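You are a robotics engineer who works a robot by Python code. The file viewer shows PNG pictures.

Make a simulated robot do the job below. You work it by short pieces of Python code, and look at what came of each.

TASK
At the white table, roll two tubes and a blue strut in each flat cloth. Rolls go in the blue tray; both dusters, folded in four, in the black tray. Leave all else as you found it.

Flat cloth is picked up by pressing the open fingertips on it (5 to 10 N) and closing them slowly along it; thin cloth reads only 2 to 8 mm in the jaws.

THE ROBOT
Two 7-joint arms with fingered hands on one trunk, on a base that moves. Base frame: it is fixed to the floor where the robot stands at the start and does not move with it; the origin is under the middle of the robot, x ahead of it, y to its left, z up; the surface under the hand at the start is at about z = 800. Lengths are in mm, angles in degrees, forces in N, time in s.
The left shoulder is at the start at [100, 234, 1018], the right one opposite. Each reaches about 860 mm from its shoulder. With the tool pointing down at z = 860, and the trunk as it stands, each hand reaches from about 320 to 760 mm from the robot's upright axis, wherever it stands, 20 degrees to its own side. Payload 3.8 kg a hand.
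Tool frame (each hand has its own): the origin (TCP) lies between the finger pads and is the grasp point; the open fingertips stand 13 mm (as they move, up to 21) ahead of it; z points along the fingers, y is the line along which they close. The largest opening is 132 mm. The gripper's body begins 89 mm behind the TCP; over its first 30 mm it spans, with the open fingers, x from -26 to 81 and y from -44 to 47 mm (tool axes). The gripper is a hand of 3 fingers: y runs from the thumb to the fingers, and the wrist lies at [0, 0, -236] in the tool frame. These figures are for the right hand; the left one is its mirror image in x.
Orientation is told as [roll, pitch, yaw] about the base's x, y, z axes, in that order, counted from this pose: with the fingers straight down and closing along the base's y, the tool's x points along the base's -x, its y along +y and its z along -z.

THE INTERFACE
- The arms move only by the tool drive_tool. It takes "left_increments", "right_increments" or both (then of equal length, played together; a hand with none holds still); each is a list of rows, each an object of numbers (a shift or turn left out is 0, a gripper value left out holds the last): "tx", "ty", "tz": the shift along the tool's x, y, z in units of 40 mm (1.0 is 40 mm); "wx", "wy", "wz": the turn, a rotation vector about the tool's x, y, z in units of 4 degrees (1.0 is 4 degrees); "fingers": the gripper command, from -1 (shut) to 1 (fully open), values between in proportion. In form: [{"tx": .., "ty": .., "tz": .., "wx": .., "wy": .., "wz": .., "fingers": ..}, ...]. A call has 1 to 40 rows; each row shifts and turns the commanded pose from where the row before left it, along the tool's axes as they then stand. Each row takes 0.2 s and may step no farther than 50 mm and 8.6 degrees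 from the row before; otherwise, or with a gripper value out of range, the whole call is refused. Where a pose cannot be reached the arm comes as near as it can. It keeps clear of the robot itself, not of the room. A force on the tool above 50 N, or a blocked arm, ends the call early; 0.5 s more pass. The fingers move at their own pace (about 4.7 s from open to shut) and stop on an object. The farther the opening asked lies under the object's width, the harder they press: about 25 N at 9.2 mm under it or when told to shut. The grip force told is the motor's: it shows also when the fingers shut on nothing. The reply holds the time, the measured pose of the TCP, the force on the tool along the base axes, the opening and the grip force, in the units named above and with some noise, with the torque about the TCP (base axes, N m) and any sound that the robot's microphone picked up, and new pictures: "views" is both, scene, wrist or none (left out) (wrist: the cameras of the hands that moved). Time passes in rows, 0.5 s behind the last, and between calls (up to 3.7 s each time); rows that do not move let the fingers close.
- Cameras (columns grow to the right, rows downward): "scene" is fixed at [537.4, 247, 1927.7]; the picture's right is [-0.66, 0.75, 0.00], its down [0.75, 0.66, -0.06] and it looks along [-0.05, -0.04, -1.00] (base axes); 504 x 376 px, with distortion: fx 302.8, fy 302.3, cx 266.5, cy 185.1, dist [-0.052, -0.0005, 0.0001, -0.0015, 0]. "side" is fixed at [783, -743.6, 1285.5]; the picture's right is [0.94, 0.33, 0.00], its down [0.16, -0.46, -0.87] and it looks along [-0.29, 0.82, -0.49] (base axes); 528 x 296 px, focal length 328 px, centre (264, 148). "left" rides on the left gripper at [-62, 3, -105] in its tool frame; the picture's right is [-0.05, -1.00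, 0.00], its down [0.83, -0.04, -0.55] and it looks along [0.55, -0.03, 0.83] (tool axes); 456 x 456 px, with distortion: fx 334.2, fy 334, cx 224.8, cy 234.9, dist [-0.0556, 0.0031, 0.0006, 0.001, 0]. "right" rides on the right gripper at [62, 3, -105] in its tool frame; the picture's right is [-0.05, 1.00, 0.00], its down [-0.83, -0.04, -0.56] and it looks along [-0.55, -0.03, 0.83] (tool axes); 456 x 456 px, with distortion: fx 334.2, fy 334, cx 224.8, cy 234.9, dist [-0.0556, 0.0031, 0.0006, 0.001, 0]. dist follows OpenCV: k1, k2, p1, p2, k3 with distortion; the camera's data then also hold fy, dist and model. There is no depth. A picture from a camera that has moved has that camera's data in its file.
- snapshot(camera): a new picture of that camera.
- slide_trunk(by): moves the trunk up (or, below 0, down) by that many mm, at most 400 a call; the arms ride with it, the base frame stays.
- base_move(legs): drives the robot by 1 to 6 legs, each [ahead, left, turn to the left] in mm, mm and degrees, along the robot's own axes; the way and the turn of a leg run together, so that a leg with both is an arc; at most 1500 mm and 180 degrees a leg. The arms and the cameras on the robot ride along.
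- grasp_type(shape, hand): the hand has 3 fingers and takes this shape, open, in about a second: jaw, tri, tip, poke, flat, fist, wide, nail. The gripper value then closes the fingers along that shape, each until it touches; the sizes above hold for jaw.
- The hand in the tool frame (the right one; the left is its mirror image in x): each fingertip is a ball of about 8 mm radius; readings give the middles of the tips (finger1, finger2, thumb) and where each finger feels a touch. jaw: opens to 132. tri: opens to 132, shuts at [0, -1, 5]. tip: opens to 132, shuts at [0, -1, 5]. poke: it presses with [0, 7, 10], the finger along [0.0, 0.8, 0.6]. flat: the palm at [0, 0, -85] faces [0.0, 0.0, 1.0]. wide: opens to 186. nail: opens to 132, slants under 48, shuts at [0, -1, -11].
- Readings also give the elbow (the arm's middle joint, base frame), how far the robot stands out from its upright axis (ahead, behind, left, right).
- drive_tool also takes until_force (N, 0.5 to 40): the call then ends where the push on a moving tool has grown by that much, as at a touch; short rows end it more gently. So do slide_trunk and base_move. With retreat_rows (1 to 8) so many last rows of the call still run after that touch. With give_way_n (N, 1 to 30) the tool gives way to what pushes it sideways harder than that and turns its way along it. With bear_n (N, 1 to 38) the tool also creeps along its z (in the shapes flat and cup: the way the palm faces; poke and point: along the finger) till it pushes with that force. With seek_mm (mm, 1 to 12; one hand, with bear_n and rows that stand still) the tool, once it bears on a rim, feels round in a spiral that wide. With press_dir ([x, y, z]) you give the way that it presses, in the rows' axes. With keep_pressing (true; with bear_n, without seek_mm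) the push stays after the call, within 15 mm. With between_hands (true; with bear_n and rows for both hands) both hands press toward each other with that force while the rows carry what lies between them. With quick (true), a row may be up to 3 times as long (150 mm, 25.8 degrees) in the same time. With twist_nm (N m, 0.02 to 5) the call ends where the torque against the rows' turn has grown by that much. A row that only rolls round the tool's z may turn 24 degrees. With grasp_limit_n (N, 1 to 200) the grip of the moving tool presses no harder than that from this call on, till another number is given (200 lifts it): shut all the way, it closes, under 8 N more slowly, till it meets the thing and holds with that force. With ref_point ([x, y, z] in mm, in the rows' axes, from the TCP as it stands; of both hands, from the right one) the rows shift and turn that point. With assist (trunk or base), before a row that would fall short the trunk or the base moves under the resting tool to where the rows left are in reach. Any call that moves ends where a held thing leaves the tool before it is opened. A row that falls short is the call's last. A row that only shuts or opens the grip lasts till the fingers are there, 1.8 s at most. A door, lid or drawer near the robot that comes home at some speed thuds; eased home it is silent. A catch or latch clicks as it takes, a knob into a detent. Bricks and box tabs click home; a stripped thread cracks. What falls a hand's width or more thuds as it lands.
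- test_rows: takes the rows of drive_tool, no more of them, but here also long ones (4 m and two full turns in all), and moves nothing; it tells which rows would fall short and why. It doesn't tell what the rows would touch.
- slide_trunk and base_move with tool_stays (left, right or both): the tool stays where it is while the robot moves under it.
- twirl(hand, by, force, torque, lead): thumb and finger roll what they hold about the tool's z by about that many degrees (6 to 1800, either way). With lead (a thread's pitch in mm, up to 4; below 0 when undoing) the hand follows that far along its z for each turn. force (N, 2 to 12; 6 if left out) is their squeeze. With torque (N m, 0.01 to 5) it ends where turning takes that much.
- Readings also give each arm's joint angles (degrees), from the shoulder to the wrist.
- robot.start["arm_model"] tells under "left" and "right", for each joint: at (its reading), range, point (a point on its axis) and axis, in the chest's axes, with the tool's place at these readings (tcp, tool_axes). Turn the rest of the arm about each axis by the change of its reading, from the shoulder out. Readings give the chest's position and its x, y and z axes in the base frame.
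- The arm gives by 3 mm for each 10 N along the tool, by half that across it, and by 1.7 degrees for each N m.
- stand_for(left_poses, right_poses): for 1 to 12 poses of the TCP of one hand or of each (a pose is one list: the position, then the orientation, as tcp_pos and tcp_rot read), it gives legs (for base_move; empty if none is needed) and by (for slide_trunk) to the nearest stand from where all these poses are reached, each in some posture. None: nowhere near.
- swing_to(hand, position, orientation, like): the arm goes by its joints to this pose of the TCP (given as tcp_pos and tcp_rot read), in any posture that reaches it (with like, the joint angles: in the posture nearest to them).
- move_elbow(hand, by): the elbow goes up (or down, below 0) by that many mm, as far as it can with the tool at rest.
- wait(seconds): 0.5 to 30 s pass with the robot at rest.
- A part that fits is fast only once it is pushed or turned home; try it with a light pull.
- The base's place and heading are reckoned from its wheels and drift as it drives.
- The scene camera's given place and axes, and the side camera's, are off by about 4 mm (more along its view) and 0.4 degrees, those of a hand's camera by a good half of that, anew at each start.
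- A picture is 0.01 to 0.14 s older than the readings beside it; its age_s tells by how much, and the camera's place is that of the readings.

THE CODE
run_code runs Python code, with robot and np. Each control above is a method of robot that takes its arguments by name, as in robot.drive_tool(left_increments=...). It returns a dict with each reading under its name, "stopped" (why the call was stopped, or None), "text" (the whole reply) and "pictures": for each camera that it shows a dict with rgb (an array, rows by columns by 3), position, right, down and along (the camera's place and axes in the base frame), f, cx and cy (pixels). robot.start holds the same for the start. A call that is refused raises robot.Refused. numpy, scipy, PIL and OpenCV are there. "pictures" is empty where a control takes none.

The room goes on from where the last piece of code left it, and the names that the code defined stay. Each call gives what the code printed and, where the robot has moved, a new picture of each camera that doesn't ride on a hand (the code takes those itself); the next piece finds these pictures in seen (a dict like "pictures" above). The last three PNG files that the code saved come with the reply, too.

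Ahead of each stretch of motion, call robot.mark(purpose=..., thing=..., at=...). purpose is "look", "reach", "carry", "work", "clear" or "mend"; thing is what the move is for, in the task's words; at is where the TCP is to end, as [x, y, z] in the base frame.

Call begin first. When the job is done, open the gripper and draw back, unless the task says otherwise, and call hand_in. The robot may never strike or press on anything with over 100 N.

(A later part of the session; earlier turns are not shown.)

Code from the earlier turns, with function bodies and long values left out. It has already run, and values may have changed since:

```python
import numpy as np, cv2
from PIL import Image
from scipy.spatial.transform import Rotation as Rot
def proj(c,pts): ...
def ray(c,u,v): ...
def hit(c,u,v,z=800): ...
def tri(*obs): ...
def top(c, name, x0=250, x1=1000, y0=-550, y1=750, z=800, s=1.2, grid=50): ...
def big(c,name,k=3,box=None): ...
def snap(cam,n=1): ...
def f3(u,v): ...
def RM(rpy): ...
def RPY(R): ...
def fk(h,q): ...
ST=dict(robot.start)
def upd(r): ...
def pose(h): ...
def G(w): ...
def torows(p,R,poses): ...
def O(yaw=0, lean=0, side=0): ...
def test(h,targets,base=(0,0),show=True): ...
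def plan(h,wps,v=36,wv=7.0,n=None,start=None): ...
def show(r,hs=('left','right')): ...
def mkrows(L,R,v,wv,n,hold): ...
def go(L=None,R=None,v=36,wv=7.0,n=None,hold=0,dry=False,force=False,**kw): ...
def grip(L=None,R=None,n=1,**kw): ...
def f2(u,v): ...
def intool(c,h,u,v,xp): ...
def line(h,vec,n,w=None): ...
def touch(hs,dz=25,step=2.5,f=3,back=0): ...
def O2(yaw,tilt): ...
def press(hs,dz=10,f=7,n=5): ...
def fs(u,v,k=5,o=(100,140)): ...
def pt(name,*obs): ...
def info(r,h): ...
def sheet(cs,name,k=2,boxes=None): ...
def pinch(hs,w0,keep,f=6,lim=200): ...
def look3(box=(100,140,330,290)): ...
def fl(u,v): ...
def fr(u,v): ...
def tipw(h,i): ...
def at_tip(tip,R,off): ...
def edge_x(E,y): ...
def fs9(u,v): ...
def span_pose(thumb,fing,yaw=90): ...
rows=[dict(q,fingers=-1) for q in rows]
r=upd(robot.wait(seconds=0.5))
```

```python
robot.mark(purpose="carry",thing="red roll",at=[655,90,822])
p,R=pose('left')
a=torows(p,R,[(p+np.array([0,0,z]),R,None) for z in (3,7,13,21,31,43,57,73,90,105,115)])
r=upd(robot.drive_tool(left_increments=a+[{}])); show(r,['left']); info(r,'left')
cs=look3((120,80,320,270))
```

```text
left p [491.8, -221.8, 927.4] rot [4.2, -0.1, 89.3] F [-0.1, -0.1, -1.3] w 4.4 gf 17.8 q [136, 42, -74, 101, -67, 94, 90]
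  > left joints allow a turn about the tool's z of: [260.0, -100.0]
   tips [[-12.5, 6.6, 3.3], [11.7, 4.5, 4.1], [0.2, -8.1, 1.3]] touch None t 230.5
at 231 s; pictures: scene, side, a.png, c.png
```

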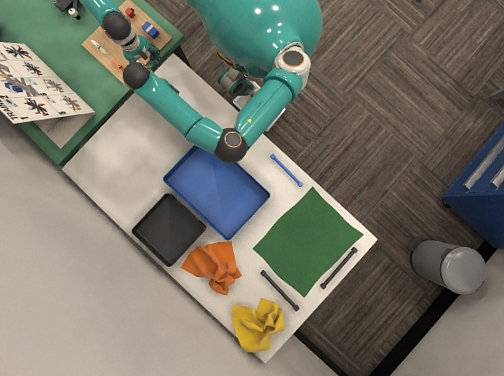

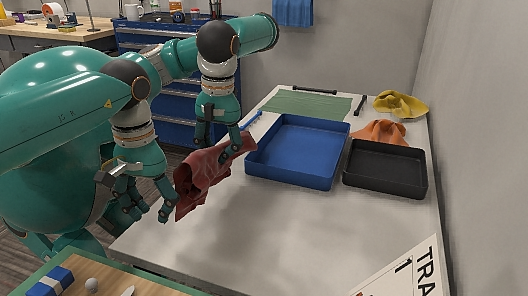

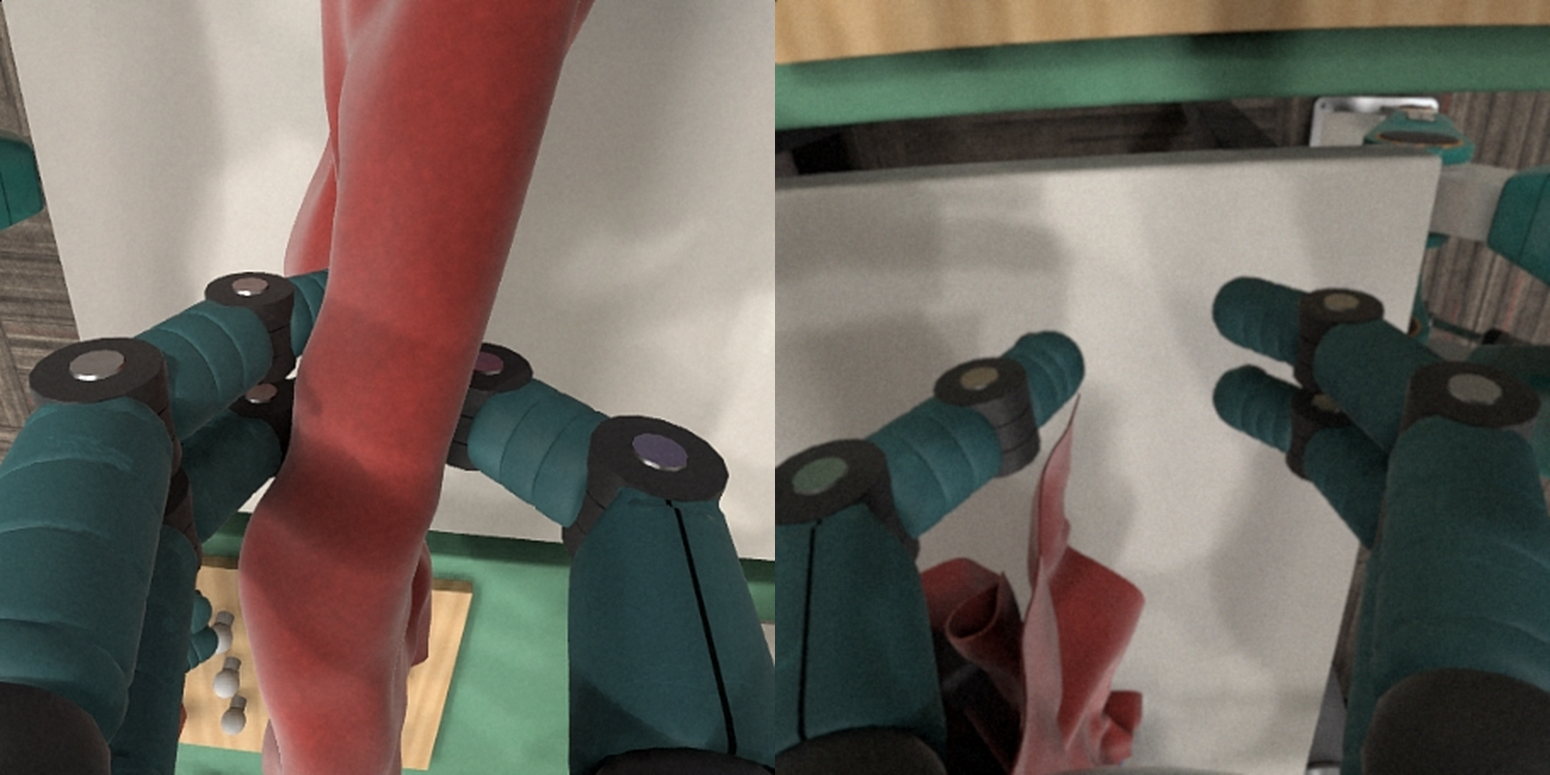

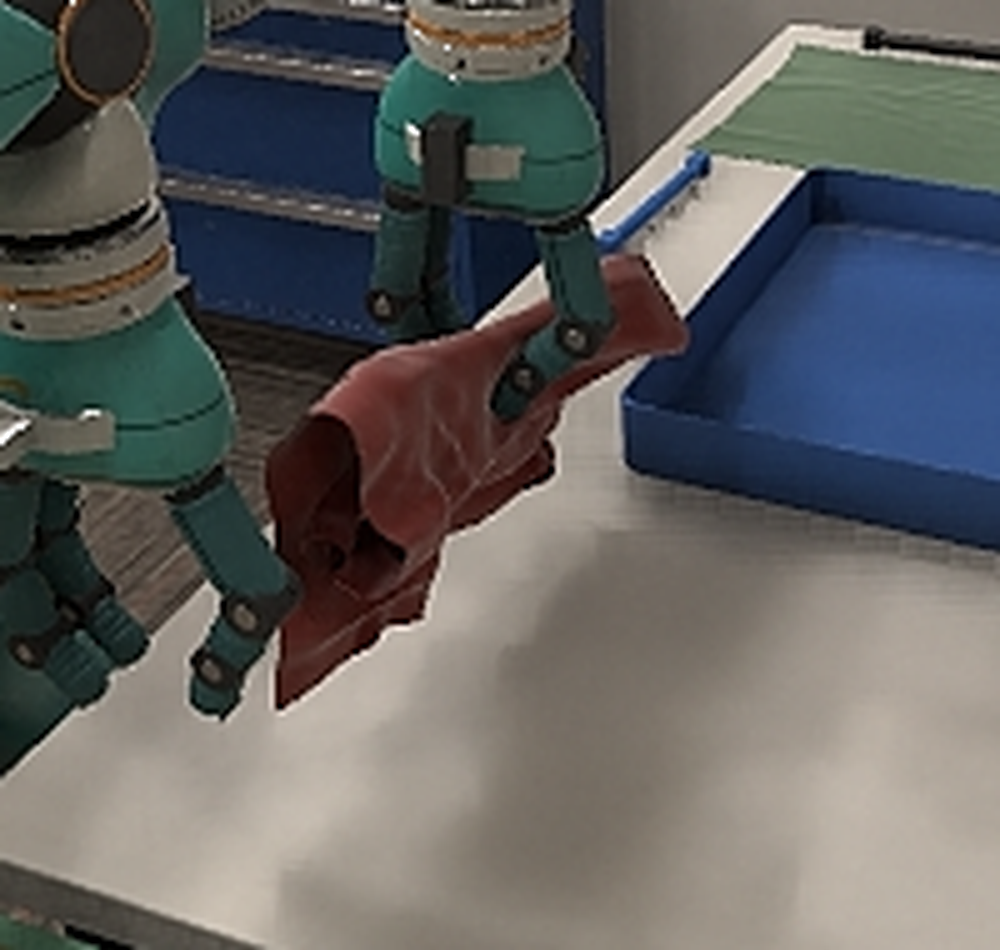

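```python
s=snap('side',6); big(s,'c.png',9,(160,115,275,235))
rr=snap('right',4)
im=rr['rgb'].astype(float); im=(255*(im/255)**0.6).astype(np.uint8)
Image.fromarray(im[270:456,60:260]).resize((1200,1116),Image.BICUBIC).save('b.png')
sc=snap('scene',4); big(sc,'a.png',6,(90,20,260,180))
print(ST['left_wrist_torque'],ST['left_wrist_force'])
r=upd(robot.wait(seconds=0.5)); print(r['left_mean force'],r['left_wrist_torque'],r['left_fingertips'],r.get('left_touch'))
```

```text
[-0.01, -0.01, 0.0] [-0.1, -0.1, -1.3]
[-0.05, -0.04, -1.27] [0.0, 0.01, 0.0] [[-12.5, 6.6, 3.3], [11.7, 4.5, 4.1], [0.2, -8.1, 1.3]] None
at 232 s; pictures: scene, side, c.png, b.png, a.png
```

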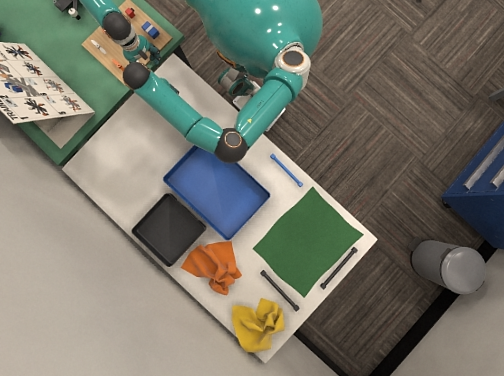

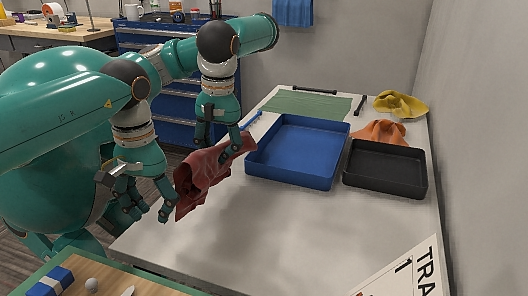

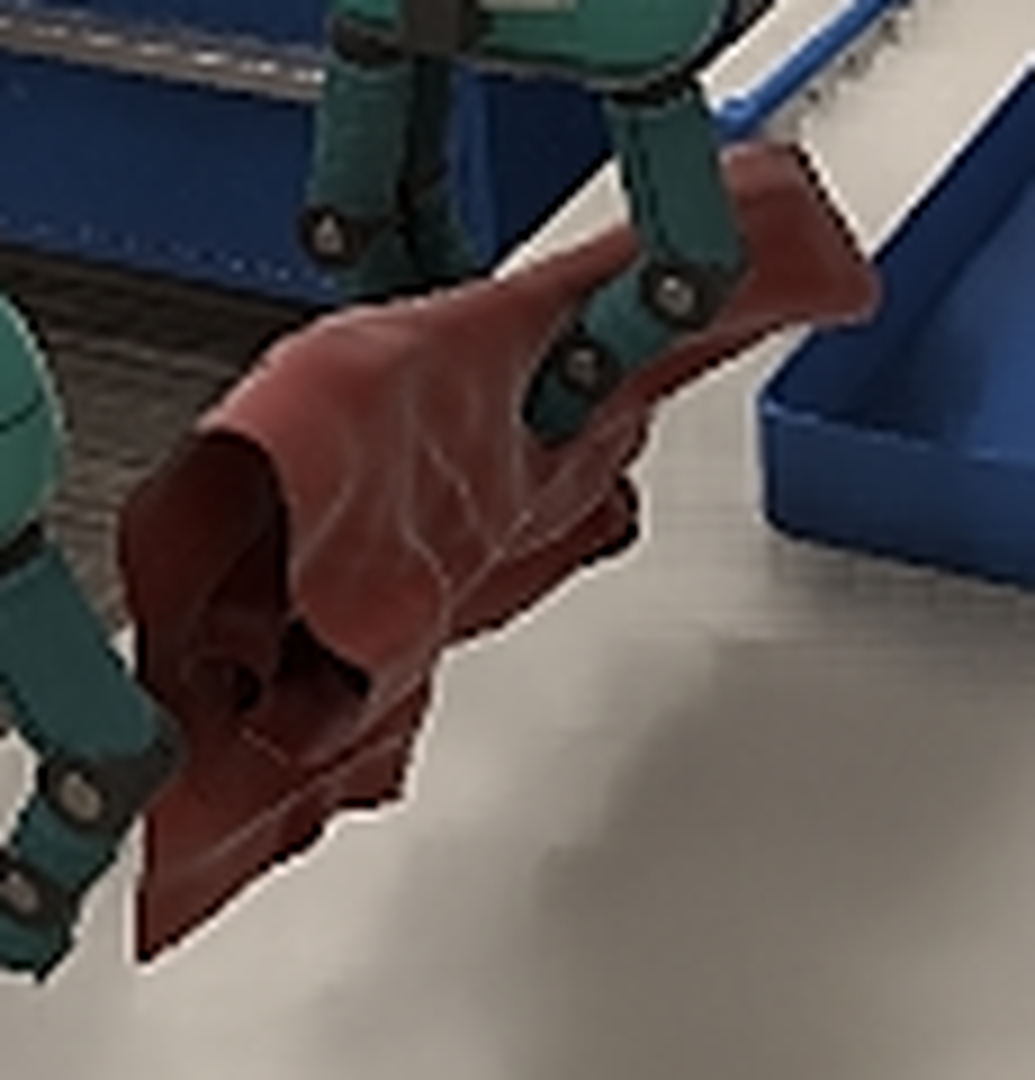

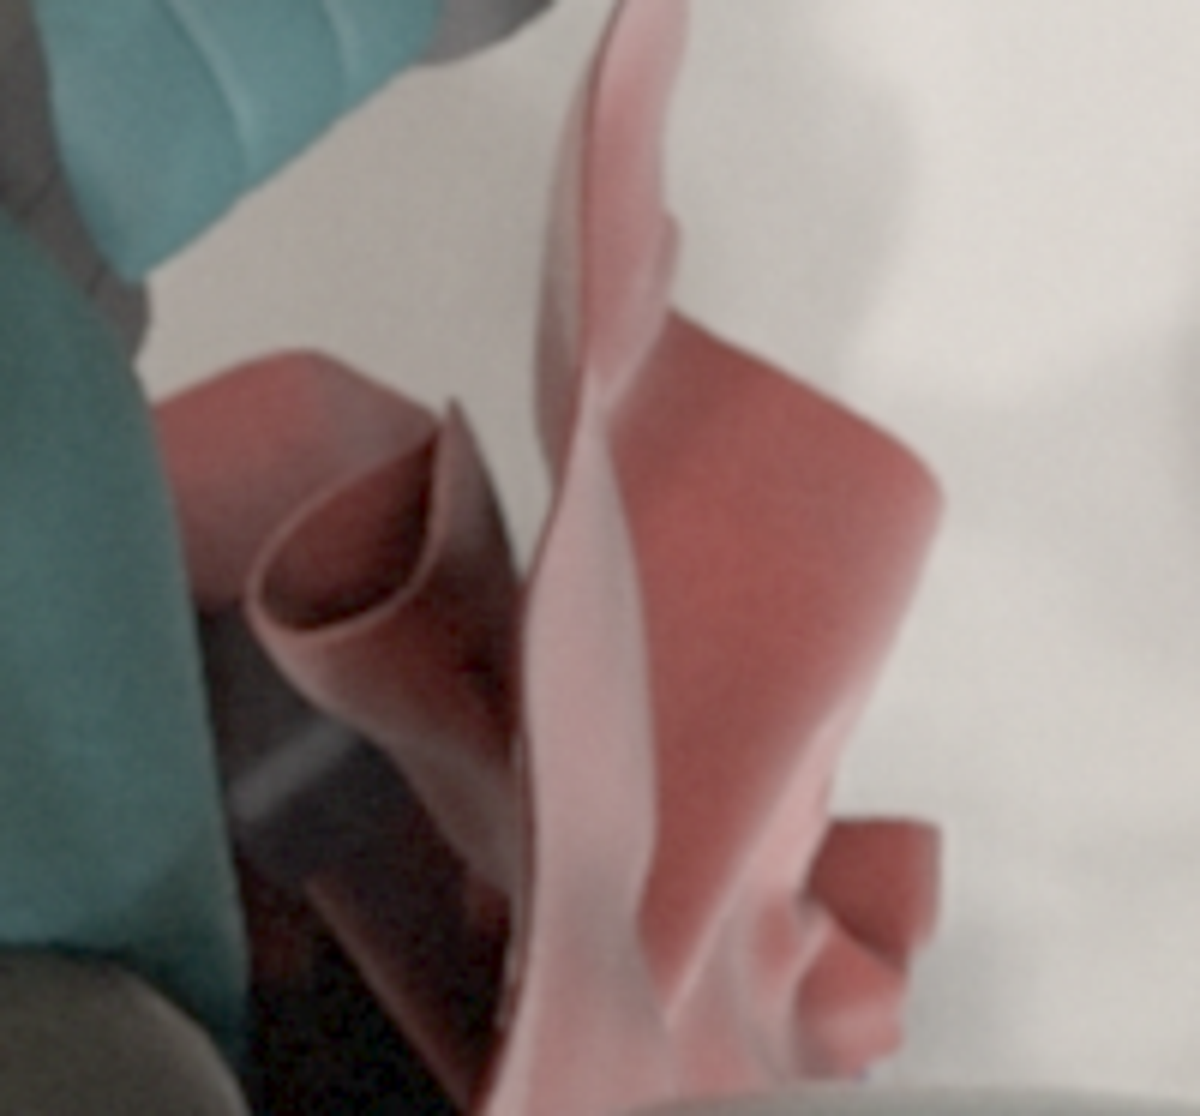

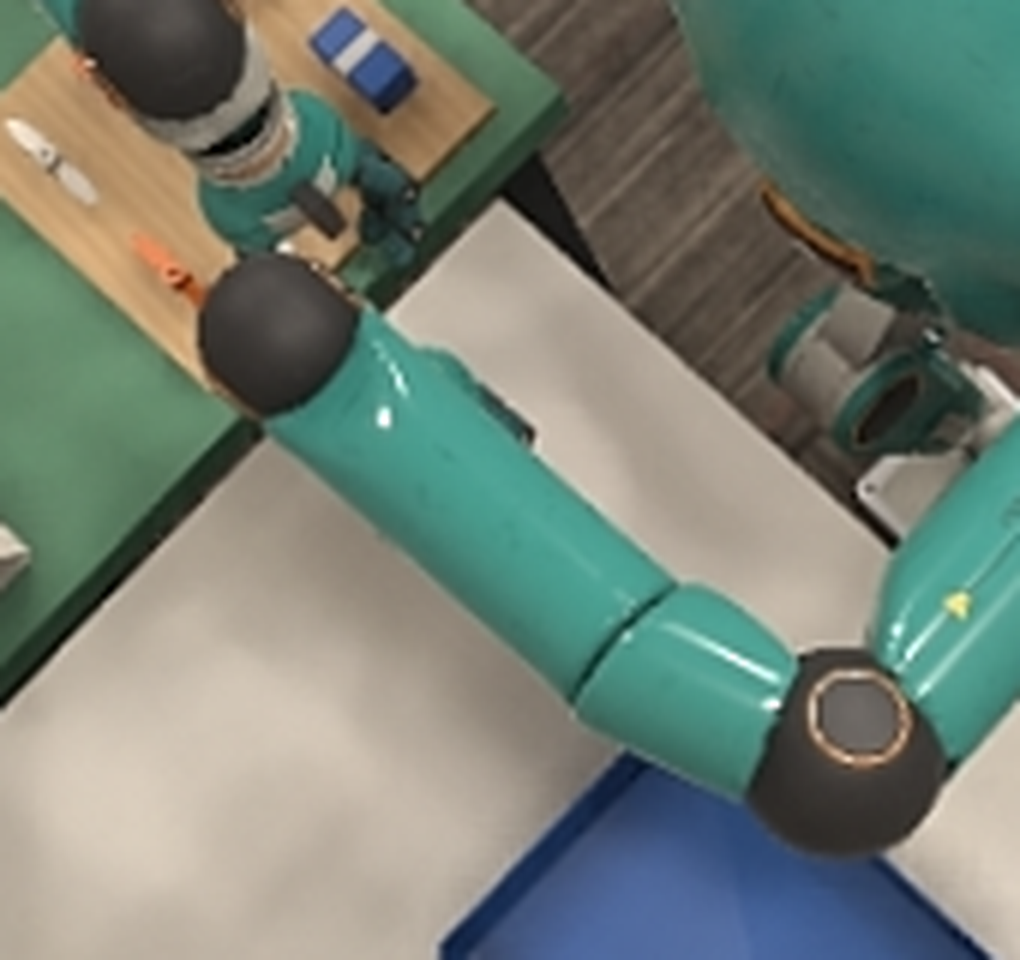

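```python
def rayx(c,u,v,x):
    a=hit(c,u,v,800); o=np.array(c['position']); d=a-o; return o+d*(x-o[0])/d[0]
def rayy(c,u,v,y):
    a=hit(c,u,v,800); o=np.array(c['position']); d=a-o; return o+d*(y-o[1])/d[1]
S=lambda u,v:(160+(u+.5)/9-.5,115+(v+.5)/9-.5)
for n,(u,v) in dict(corner=(145,960),tail2=(400,795),tail3=(635,540),slingend=(300,765),top=(215,430),farend=(875,300),thumb=(545,420),belly=(560,540)).items():
    print(n,[rayx(s,*S(u,v),x).round() for x in (480,495,510,525)])
try: pt('corner',(s,*S(145,960)),(rr,178,232))
except Exception as e: print(e)
```

```text
corner [array([ 480., -368.,  877.]), array([ 495., -386.,  898.]), array([ 510., -405.,  918.]), array([ 525., -424.,  938.])]
tail2 [array([ 480., -267.,  843.]), array([ 495., -291.,  865.]), array([ 510., -315.,  887.]), array([ 525., -338.,  909.])]
tail3 [array([ 480., -136.,  832.]), array([ 495., -166.,  855.]), array([ 510., -196.,  877.]), array([ 525., -226.,  900.])]
slingend [array([ 480., -306.,  881.]), array([ 495., -327.,  901.]), array([ 510., -349.,  921.]), array([ 525., -371.,  941.])]
top [array([ 480., -319.,  975.]), array([ 495., -340.,  990.]), array([ 510., -361., 1006.]), array([ 525., -382., 1021.])]
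farend [array([480.,  51., 809.]), array([495.,  11., 833.]), array([510., -28., 856.]), array([525., -67., 880.])]
thumb [array([ 480., -182.,  898.]), array([ 495., -210.,  917.]), array([ 510., -238.,  936.]), array([ 525., -266.,  955.])]
belly [array([ 480., -179.,  860.]), array([ 495., -207.,  881.]), array([ 510., -235.,  902.]), array([ 525., -263.,  923.])]
corner [ 466.2 -352.4  858.4] [1.6 1.6]
at 232 s; pictures: none, as the robot has not moved
```

```python
l=snap('left')
A=hit(l,465/1.7,5/1.7,945);B=hit(l,335/1.7,770/1.7,950);print(A.round(),B.round(),np.degrees(np.arctan2(A[0]-B[0],A[1]-B[1])))
def smooth(h,wps,n,ease=True):
    # wps: list of (pos,R); spline-like polyline with ease in/out
    from scipy.spatial.transform import Slerp
    from scipy.interpolate import PchipInterpolator
    p,R=pose(h); P=np.array([p]+[np.array(w[0],float) for w in wps]); Rs=Rot.from_matrix([R]+[w[1] for w in wps])
    d=np.r_[0,np.cumsum(np.maximum(np.linalg.norm(np.diff(P,axis=0),axis=1),[np.degrees((Rs[i].inv()*Rs[i+1]).magnitude())*3+1e-3 for i in range(len(wps))]))]; d/=d[-1]
    t=np.arange(1,n+1)/n
    if ease: t=0.5*t+0.5*(t*t*(3-2*t))
    PP=PchipInterpolator(d,P)(t); RR=Slerp(d,Rs)(np.clip(t,0,1)).as_matrix()
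    W=[None]*n
    for i,w in enumerate(wps):
        if len(w)>2 and w[2] is not None:
            k=int(np.searchsorted(t,d[i]+1e-6)); 
            for j in range(min(k,n-1),n): W[j]=w[2]
    return torows(p,R,[(PP[i],RR[i],W[i]) for i in range(n)])
def mv(L=None,R=None,n=10,hold=0,dry=False,ease=True,**kw):
    a={h+'_increments':smooth(h,w,n,ease)+[{}]*hold for h,w in(('left',L),('right',R)) if w}
    t=robot.test_rows(**a)['text']
    mx=[(max(np.linalg.norm([r.get(k,0) for k in('tx','ty','tz')])*40 for r in rr).round(1),max(np.linalg.norm([r.get(k,0) for k in('wx','wy','wz')])*4 for r in rr).round(1)) for rr in a.values()]
    if dry: print(mx,t if 'short' in t else t.split('\n')[0]); return
    if 'fall short' in t: print('NOT MOVED',t); raise RuntimeError('short')
    r=upd(robot.drive_tool(**a,**kw)); show(r,[k.split('_')[0] for k in a]); return r
mv(L=[([560,-120,945],O(92,-2)),([686,90,935],O(98,0))],n=18,dry=True)
```

```text
[ 501. -156.  945.] [ 484. -357.  950.] 4.965555321367919
[(np.float64(25.5), np.float64(0.7))] every row is in reach
at 232 s; pictures: scene, side
```

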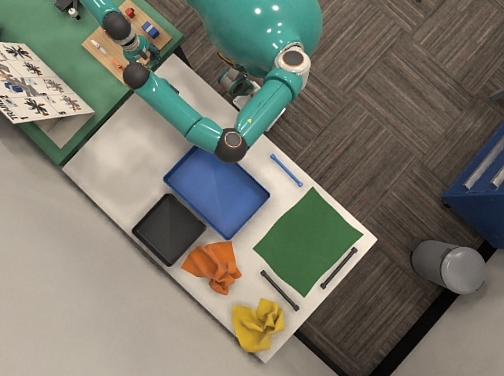

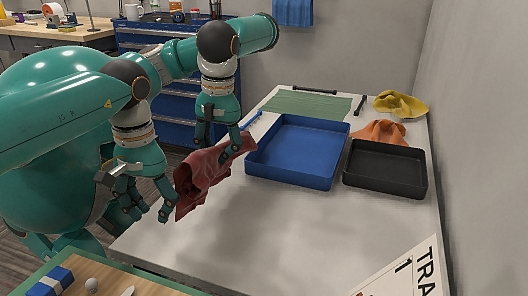

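```python
mv(L=[([570,-110,945],O(92,-2)),([684,90,925],O(96,0))],n=19,hold=1)
info(ST,'left')
cs=look3((220,40,420,210))
```

```text
left p [684.7, 89.5, 924.1] rot [-0.1, 0.2, 96.1] F [0.2, 0.2, -1.2] w 4.2 gf 18.1 q [126, 71, -76, 76, -78, 100, 40]
  > left joints allow a turn about the tool's z of: [210.0, -130.0]
   tips [[-12.5, 6.6, 3.3], [11.7, 4.5, 4.1], [0.2, -8.1, 1.3]] touch [[-13.1, 19.4, 7.8], [10.7, 17.4, 7.5], [0.2, -20.6, 5.5]] t 236.3
at 237 s; pictures: scene, side, a.png, c.png
```

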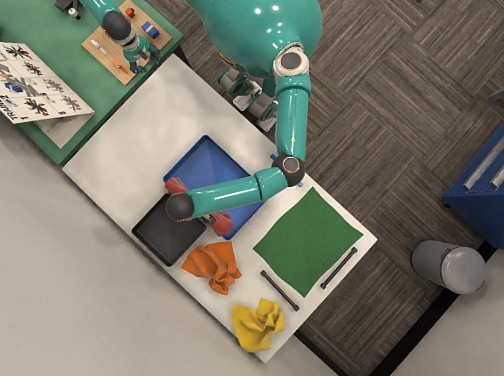

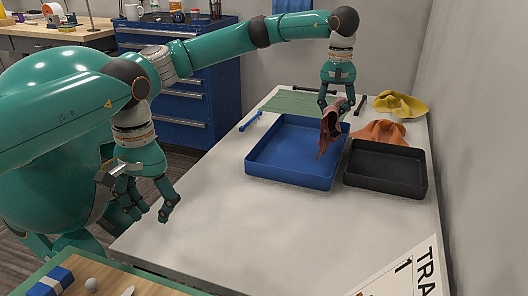

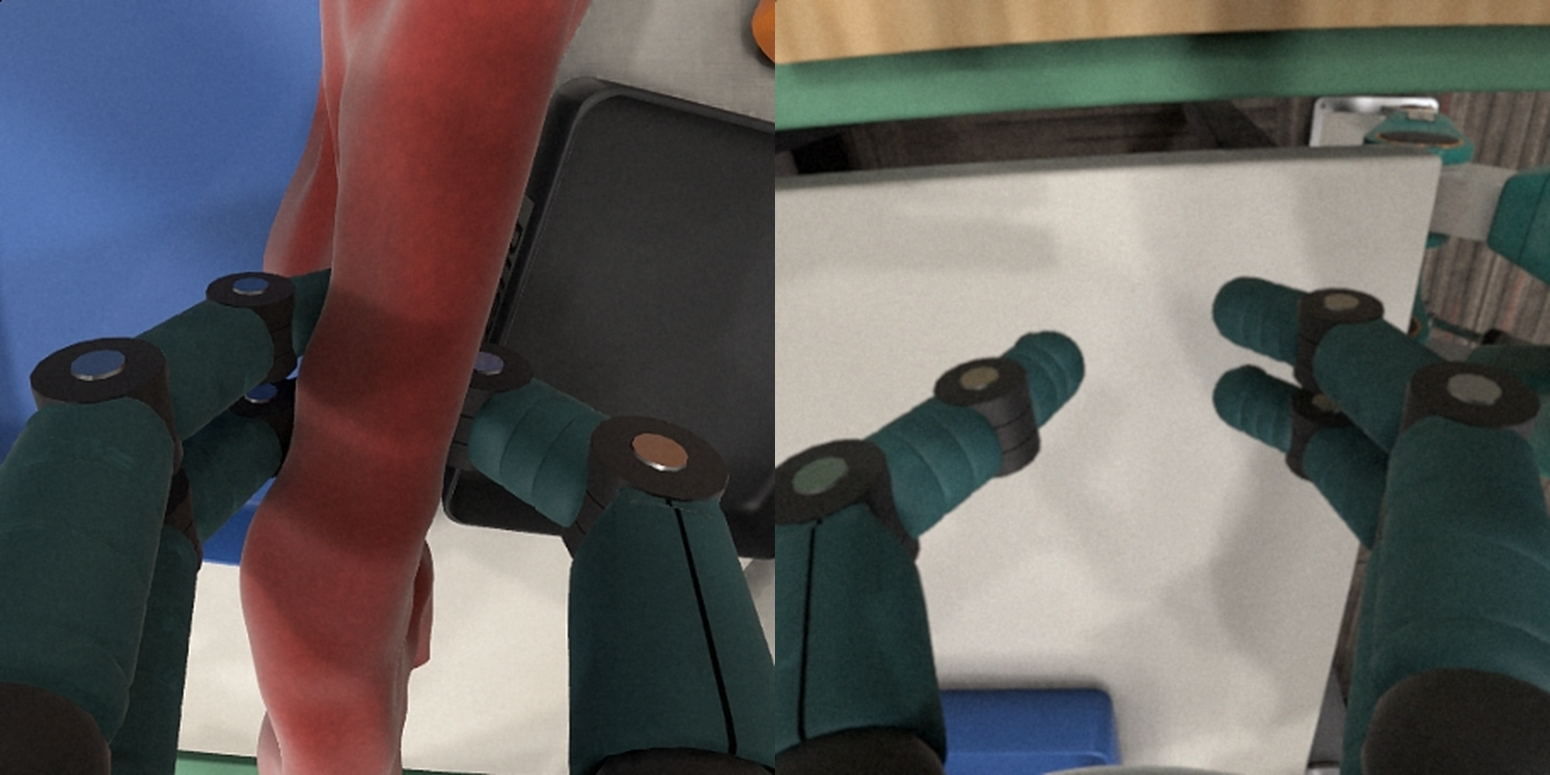

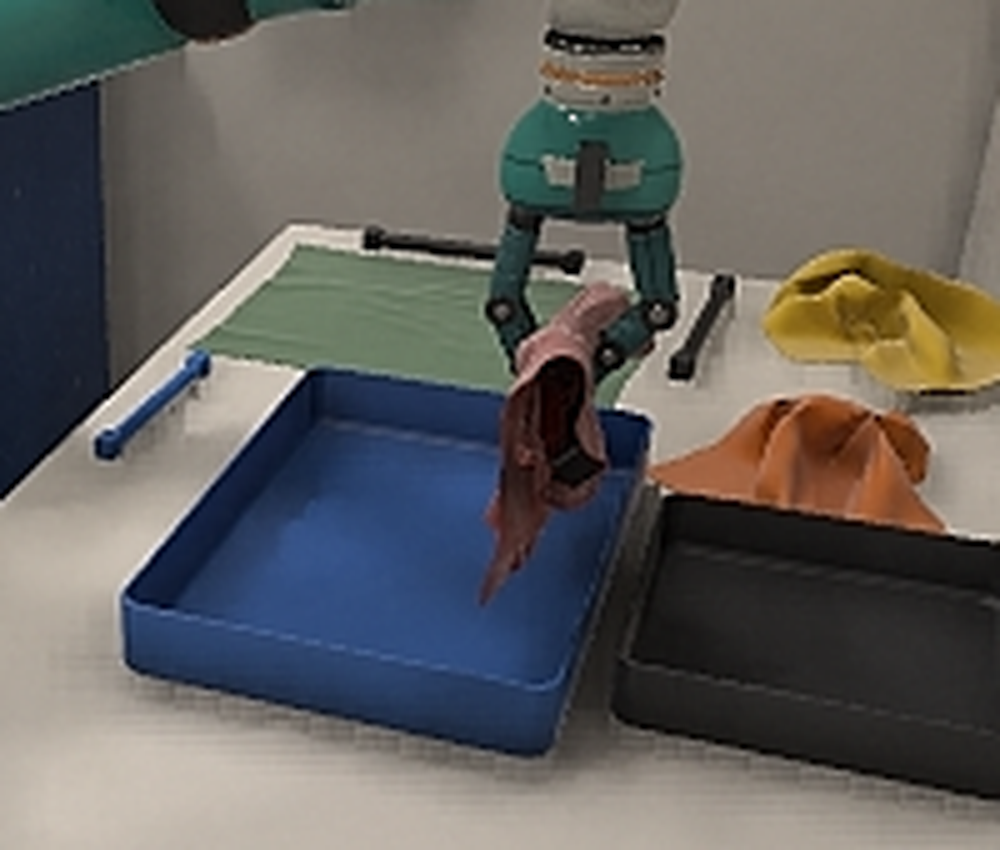

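```python
sc=snap('scene',4)
top(sc,'a.png',450,800,-150,320,z=925,s=2.5)
top(sc,'b.png',450,800,-150,320,z=843,s=2.5)
s=snap('side',6); big(s,'c.png',10,(295,85,365,175))
```

```text
at 237 s; pictures: a.png, b.png, c.png
```

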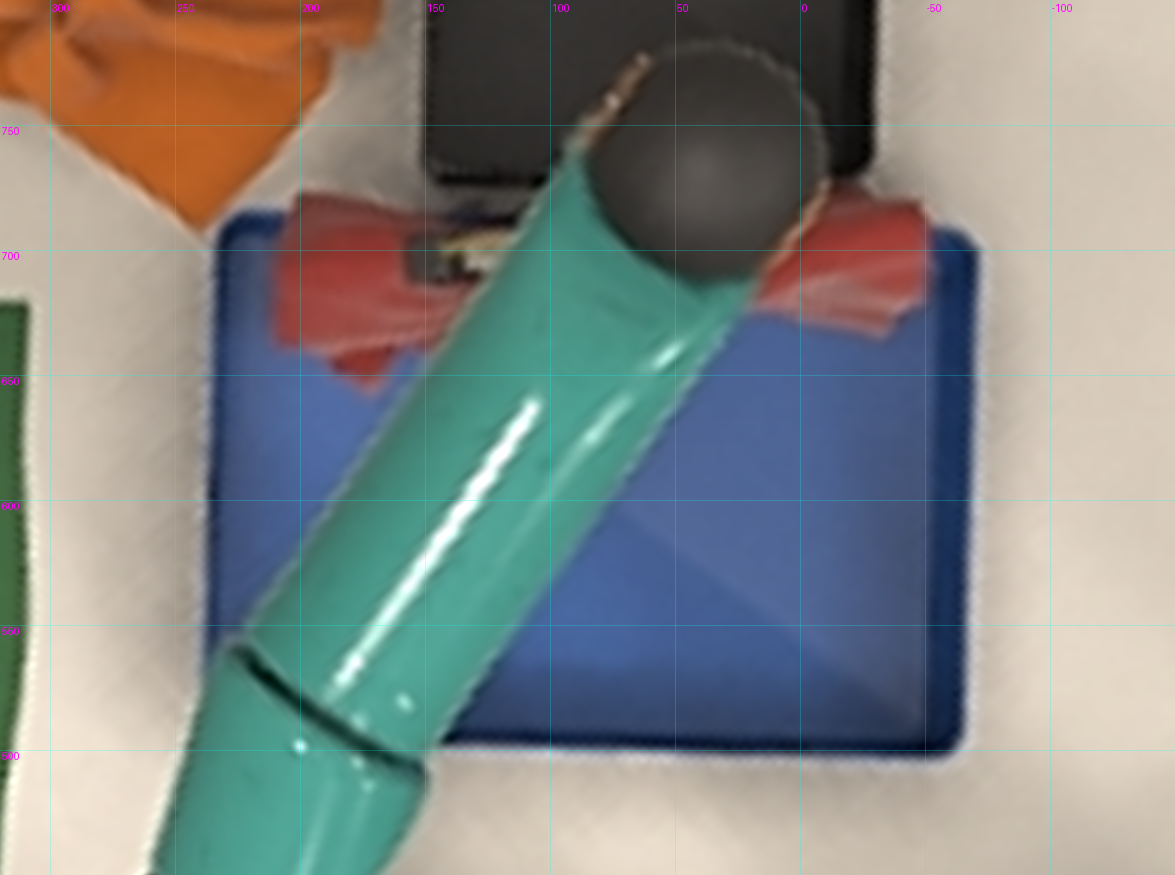

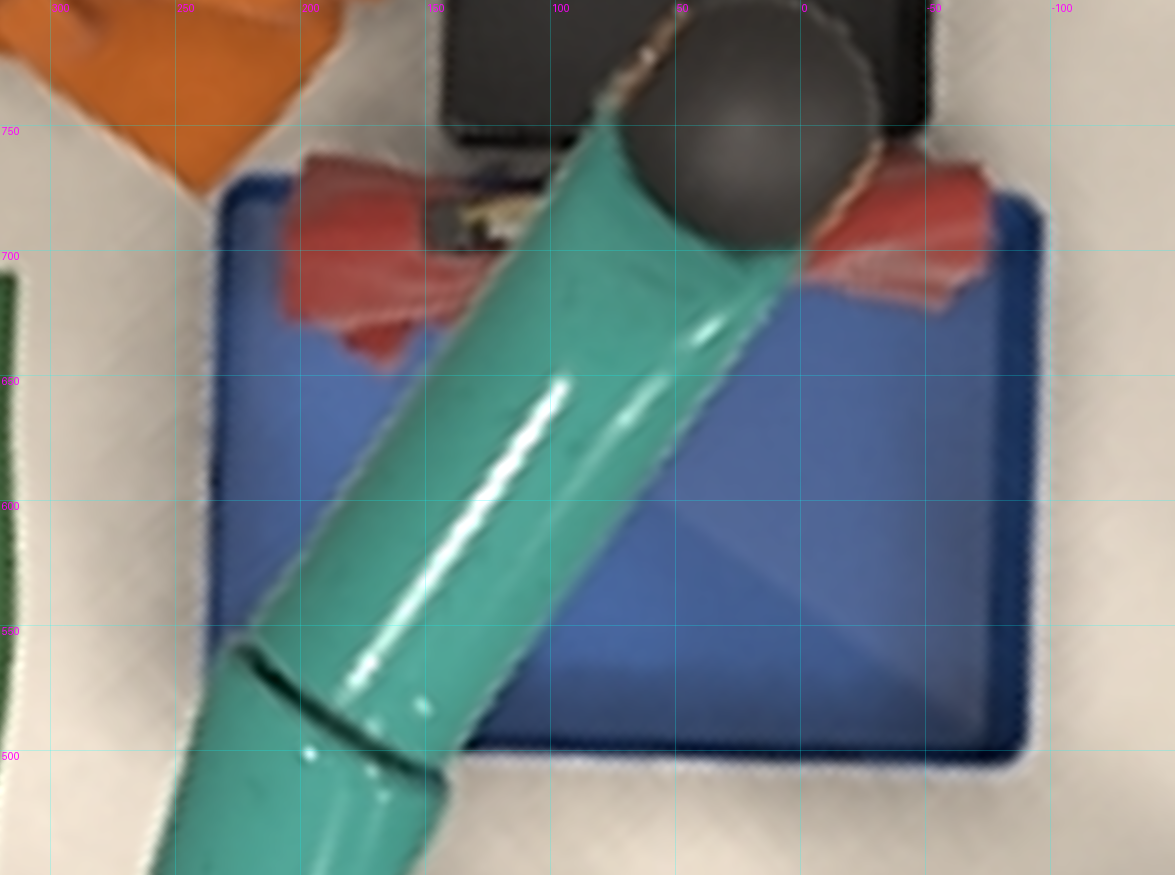

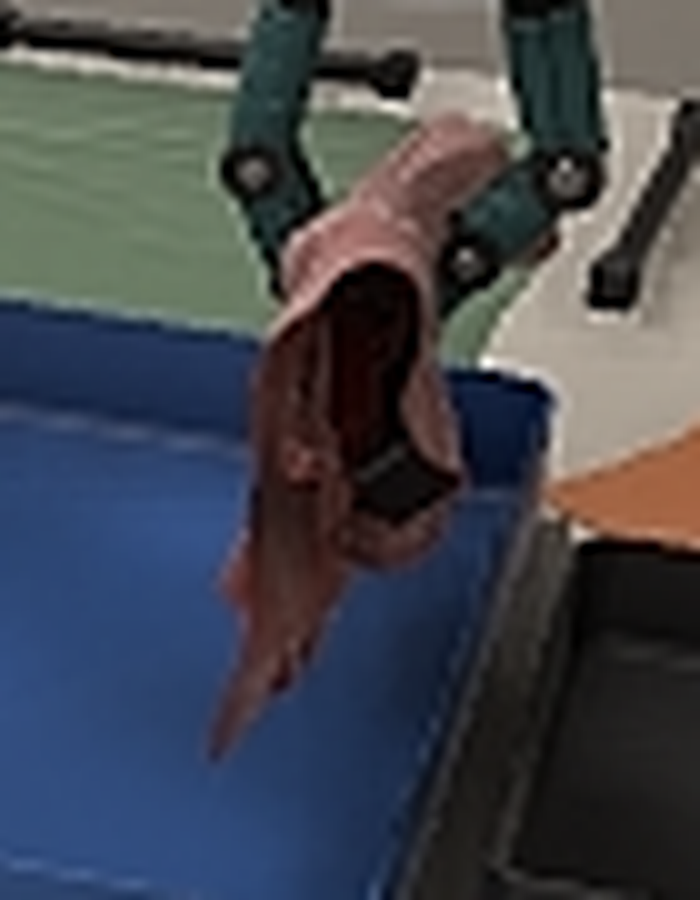

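```python
mv(L=[([673,83,890],O(95,0)),([664,82,873],O(95,0)),([628,82,852],O(95,0))],n=11,hold=0)
s=snap('side',4); big(s,'c.png',10,(275,95,365,185))
l=snap('left'); big(l,'a.png',1.7)
```

```text
left p [628.0, 83.1, 852.7] rot [0.1, -0.1, 94.9] F [0.4, 0.0, -1.0] w 4.2 gf 18.1 q [117, 79, -76, 97, -80, 91, 50]
  > left joints allow a turn about the tool's z of: [220.0, -120.0]
Traceback (most recent call last):
  File "code81", line 4, in <module>
    l=snap('left'); big(l,'a.png',1.7)
                    ~~~^^^^^^^^^^^^^^^
  File "code2", line 43, in big
    I.resize((I.width*k,I.height*k),Image.LANCZOS).save(name)
    ~~~~~~~~^^^^^^^^^^^^^^^^^^^^^^^^^^^^^^^^^^^^^^
TypeError: 'float' object cannot be interpreted as an integer
at 240 s; pictures: scene, side, c.png
```

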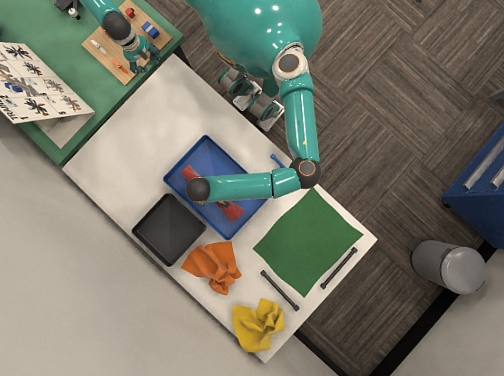

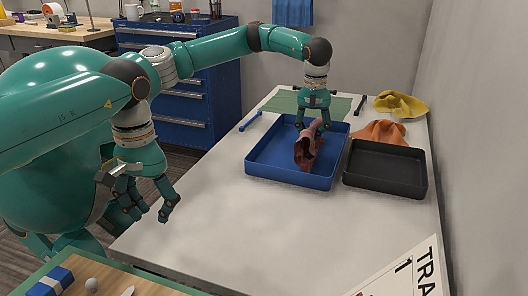

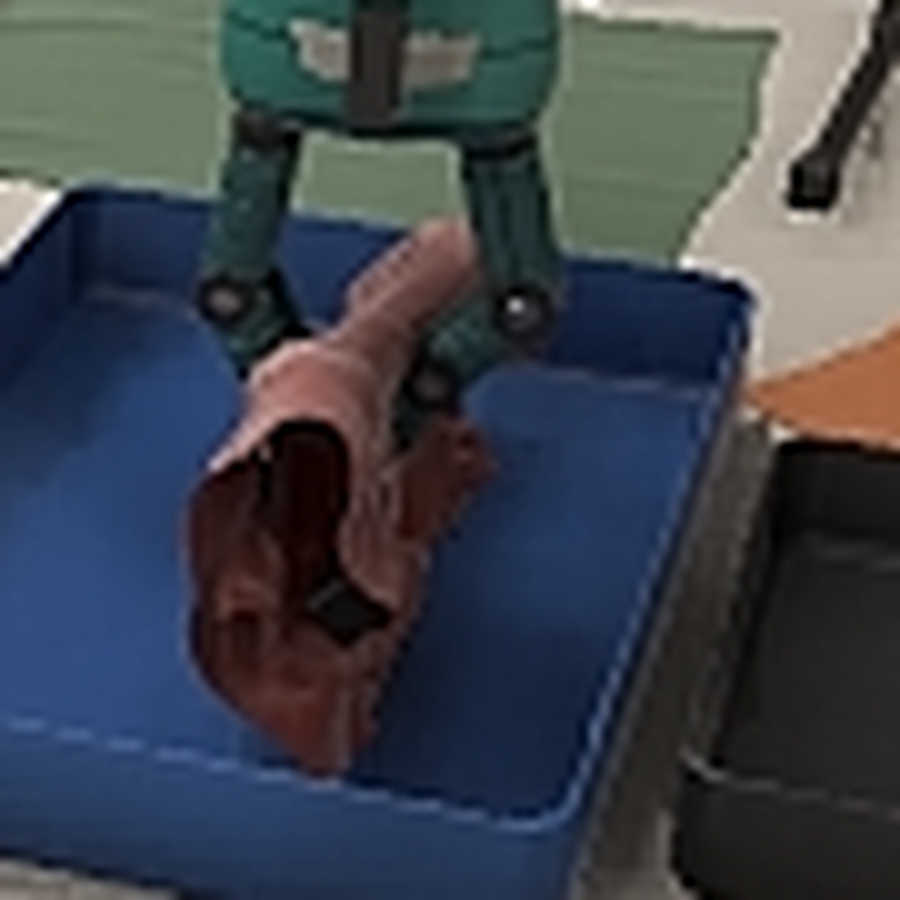

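```python
mv(L=[([633,83,838],O(95,0)),([648,83,820],O(95,-3))],n=9,ease=False,until_force=3.0)
s=snap('side',4); big(s,'c.png',10,(275,95,365,185))
l=snap('left'); big(l,'a.png',2)
```

```text
STOPPED stopped in row 8 (left hand): the force on the tool changed by as much as was asked; the commanded pose now lies on the row's line, as far along as the tool got
left p [637.9, 82.1, 830.5] rot [1.4, -0.3, 94.9] F [-0.1, -0.1, 0.3] w 4.2 gf 18.0 q [115, 76, -77, 93, -80, 90, 48]
  > left joints allow a turn about the tool's z of: [220.0, -120.0]
  > stopped in row 8 (left hand): the force on the tool changed by as much as was asked; the commanded pose now lies on the row's line, as far along as the tool got
at 244 s; pictures: scene, side, c.png, a.png
```

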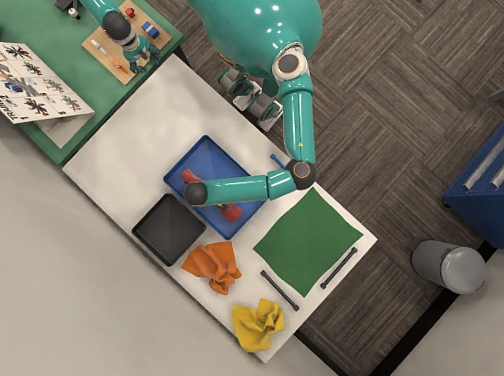

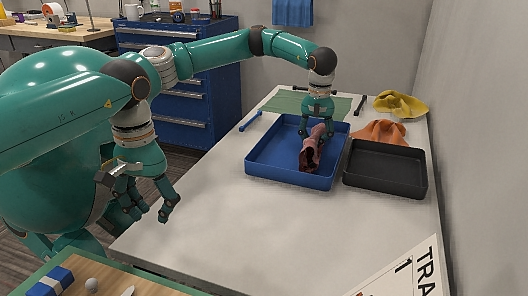

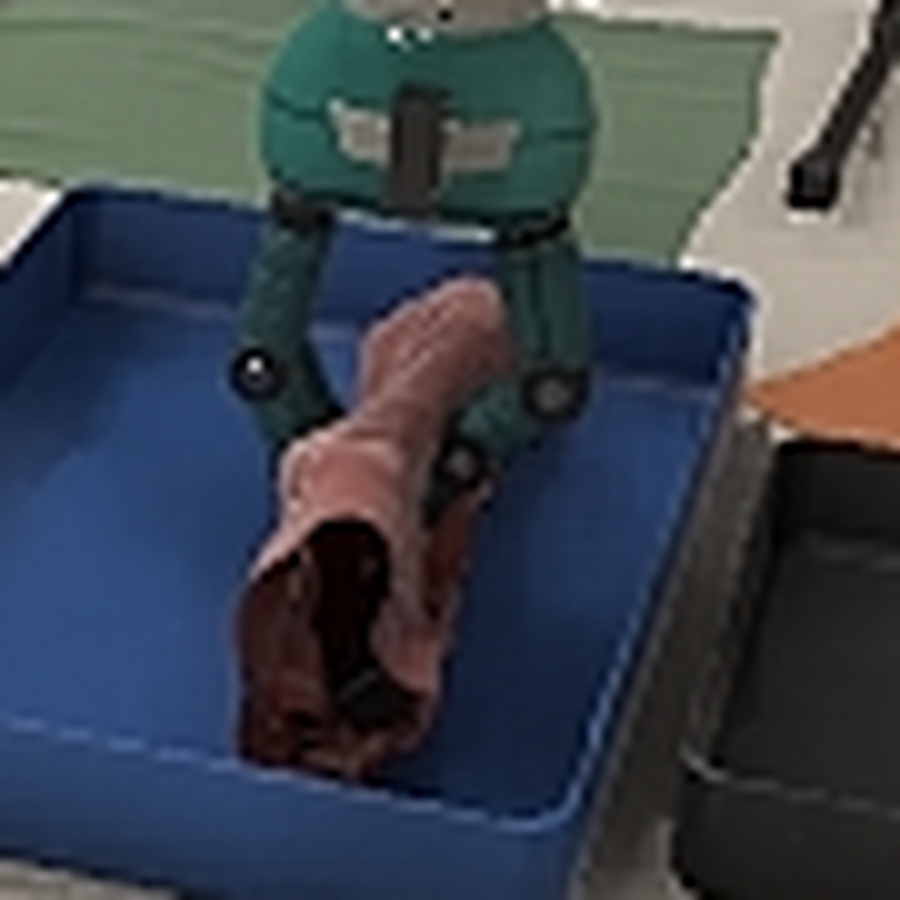

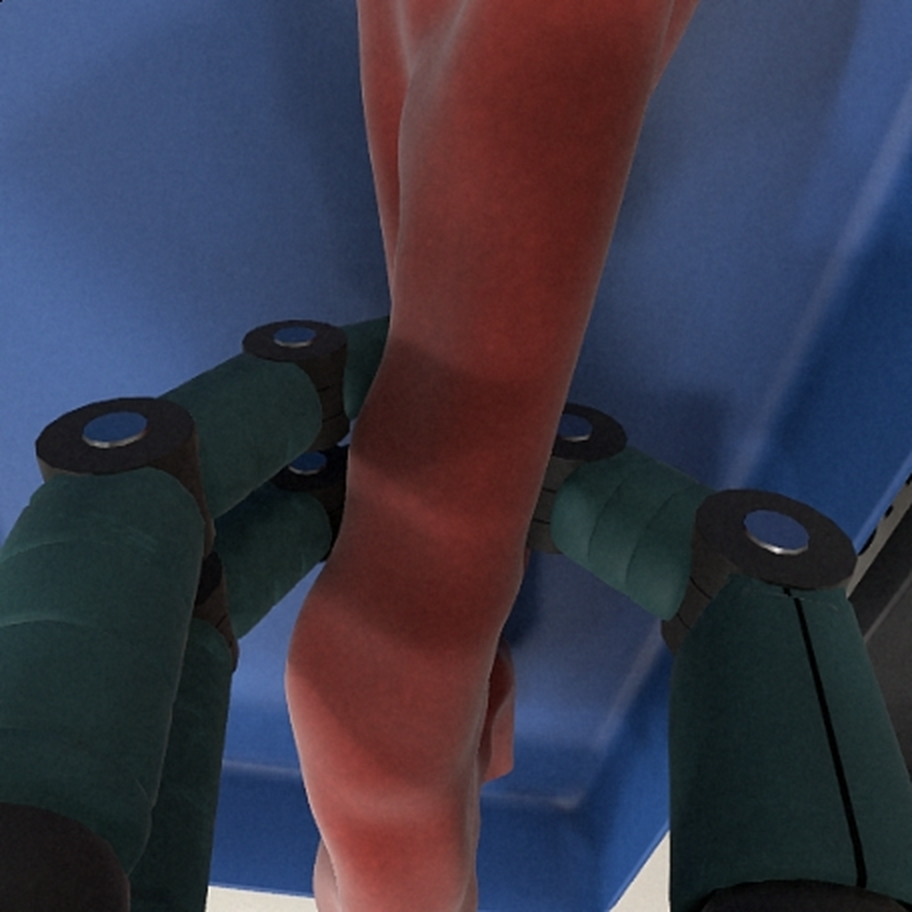

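```python
robot.mark(purpose="clear",thing="red roll",at=[646,82,900])
p,R=pose('left')
ws=[12,18,24,30,36,42,48,54,60,64]
poses=[(p+np.array([min(i+1,4)*2.2,0,0.3*min(i+1,4)]),R,w) for i,w in enumerate(ws)]
r=upd(robot.drive_tool(left_increments=torows(p,R,poses))); show(r,['left']); info(r,'left')
s=snap('side',4); big(s,'c.png',10,(275,95,365,185))
l=snap('left'); big(l,'a.png',2)
```

```text
left p [646.0, 82.2, 831.3] rot [2.0, -0.4, 95.0] F [-0.2, 0.2, 0.1] w 63.0 gf 0.1 q [115, 75, -77, 90, -80, 91, 47]
  > left joints allow a turn about the tool's z of: [220.0, -120.0]
   tips [[-12.4, 39.9, 4.7], [12.0, 40.1, 4.5], [-0.1, -40.4, 4.2]] touch None t 247.2
at 247 s; pictures: scene, side, c.png, a.png
```

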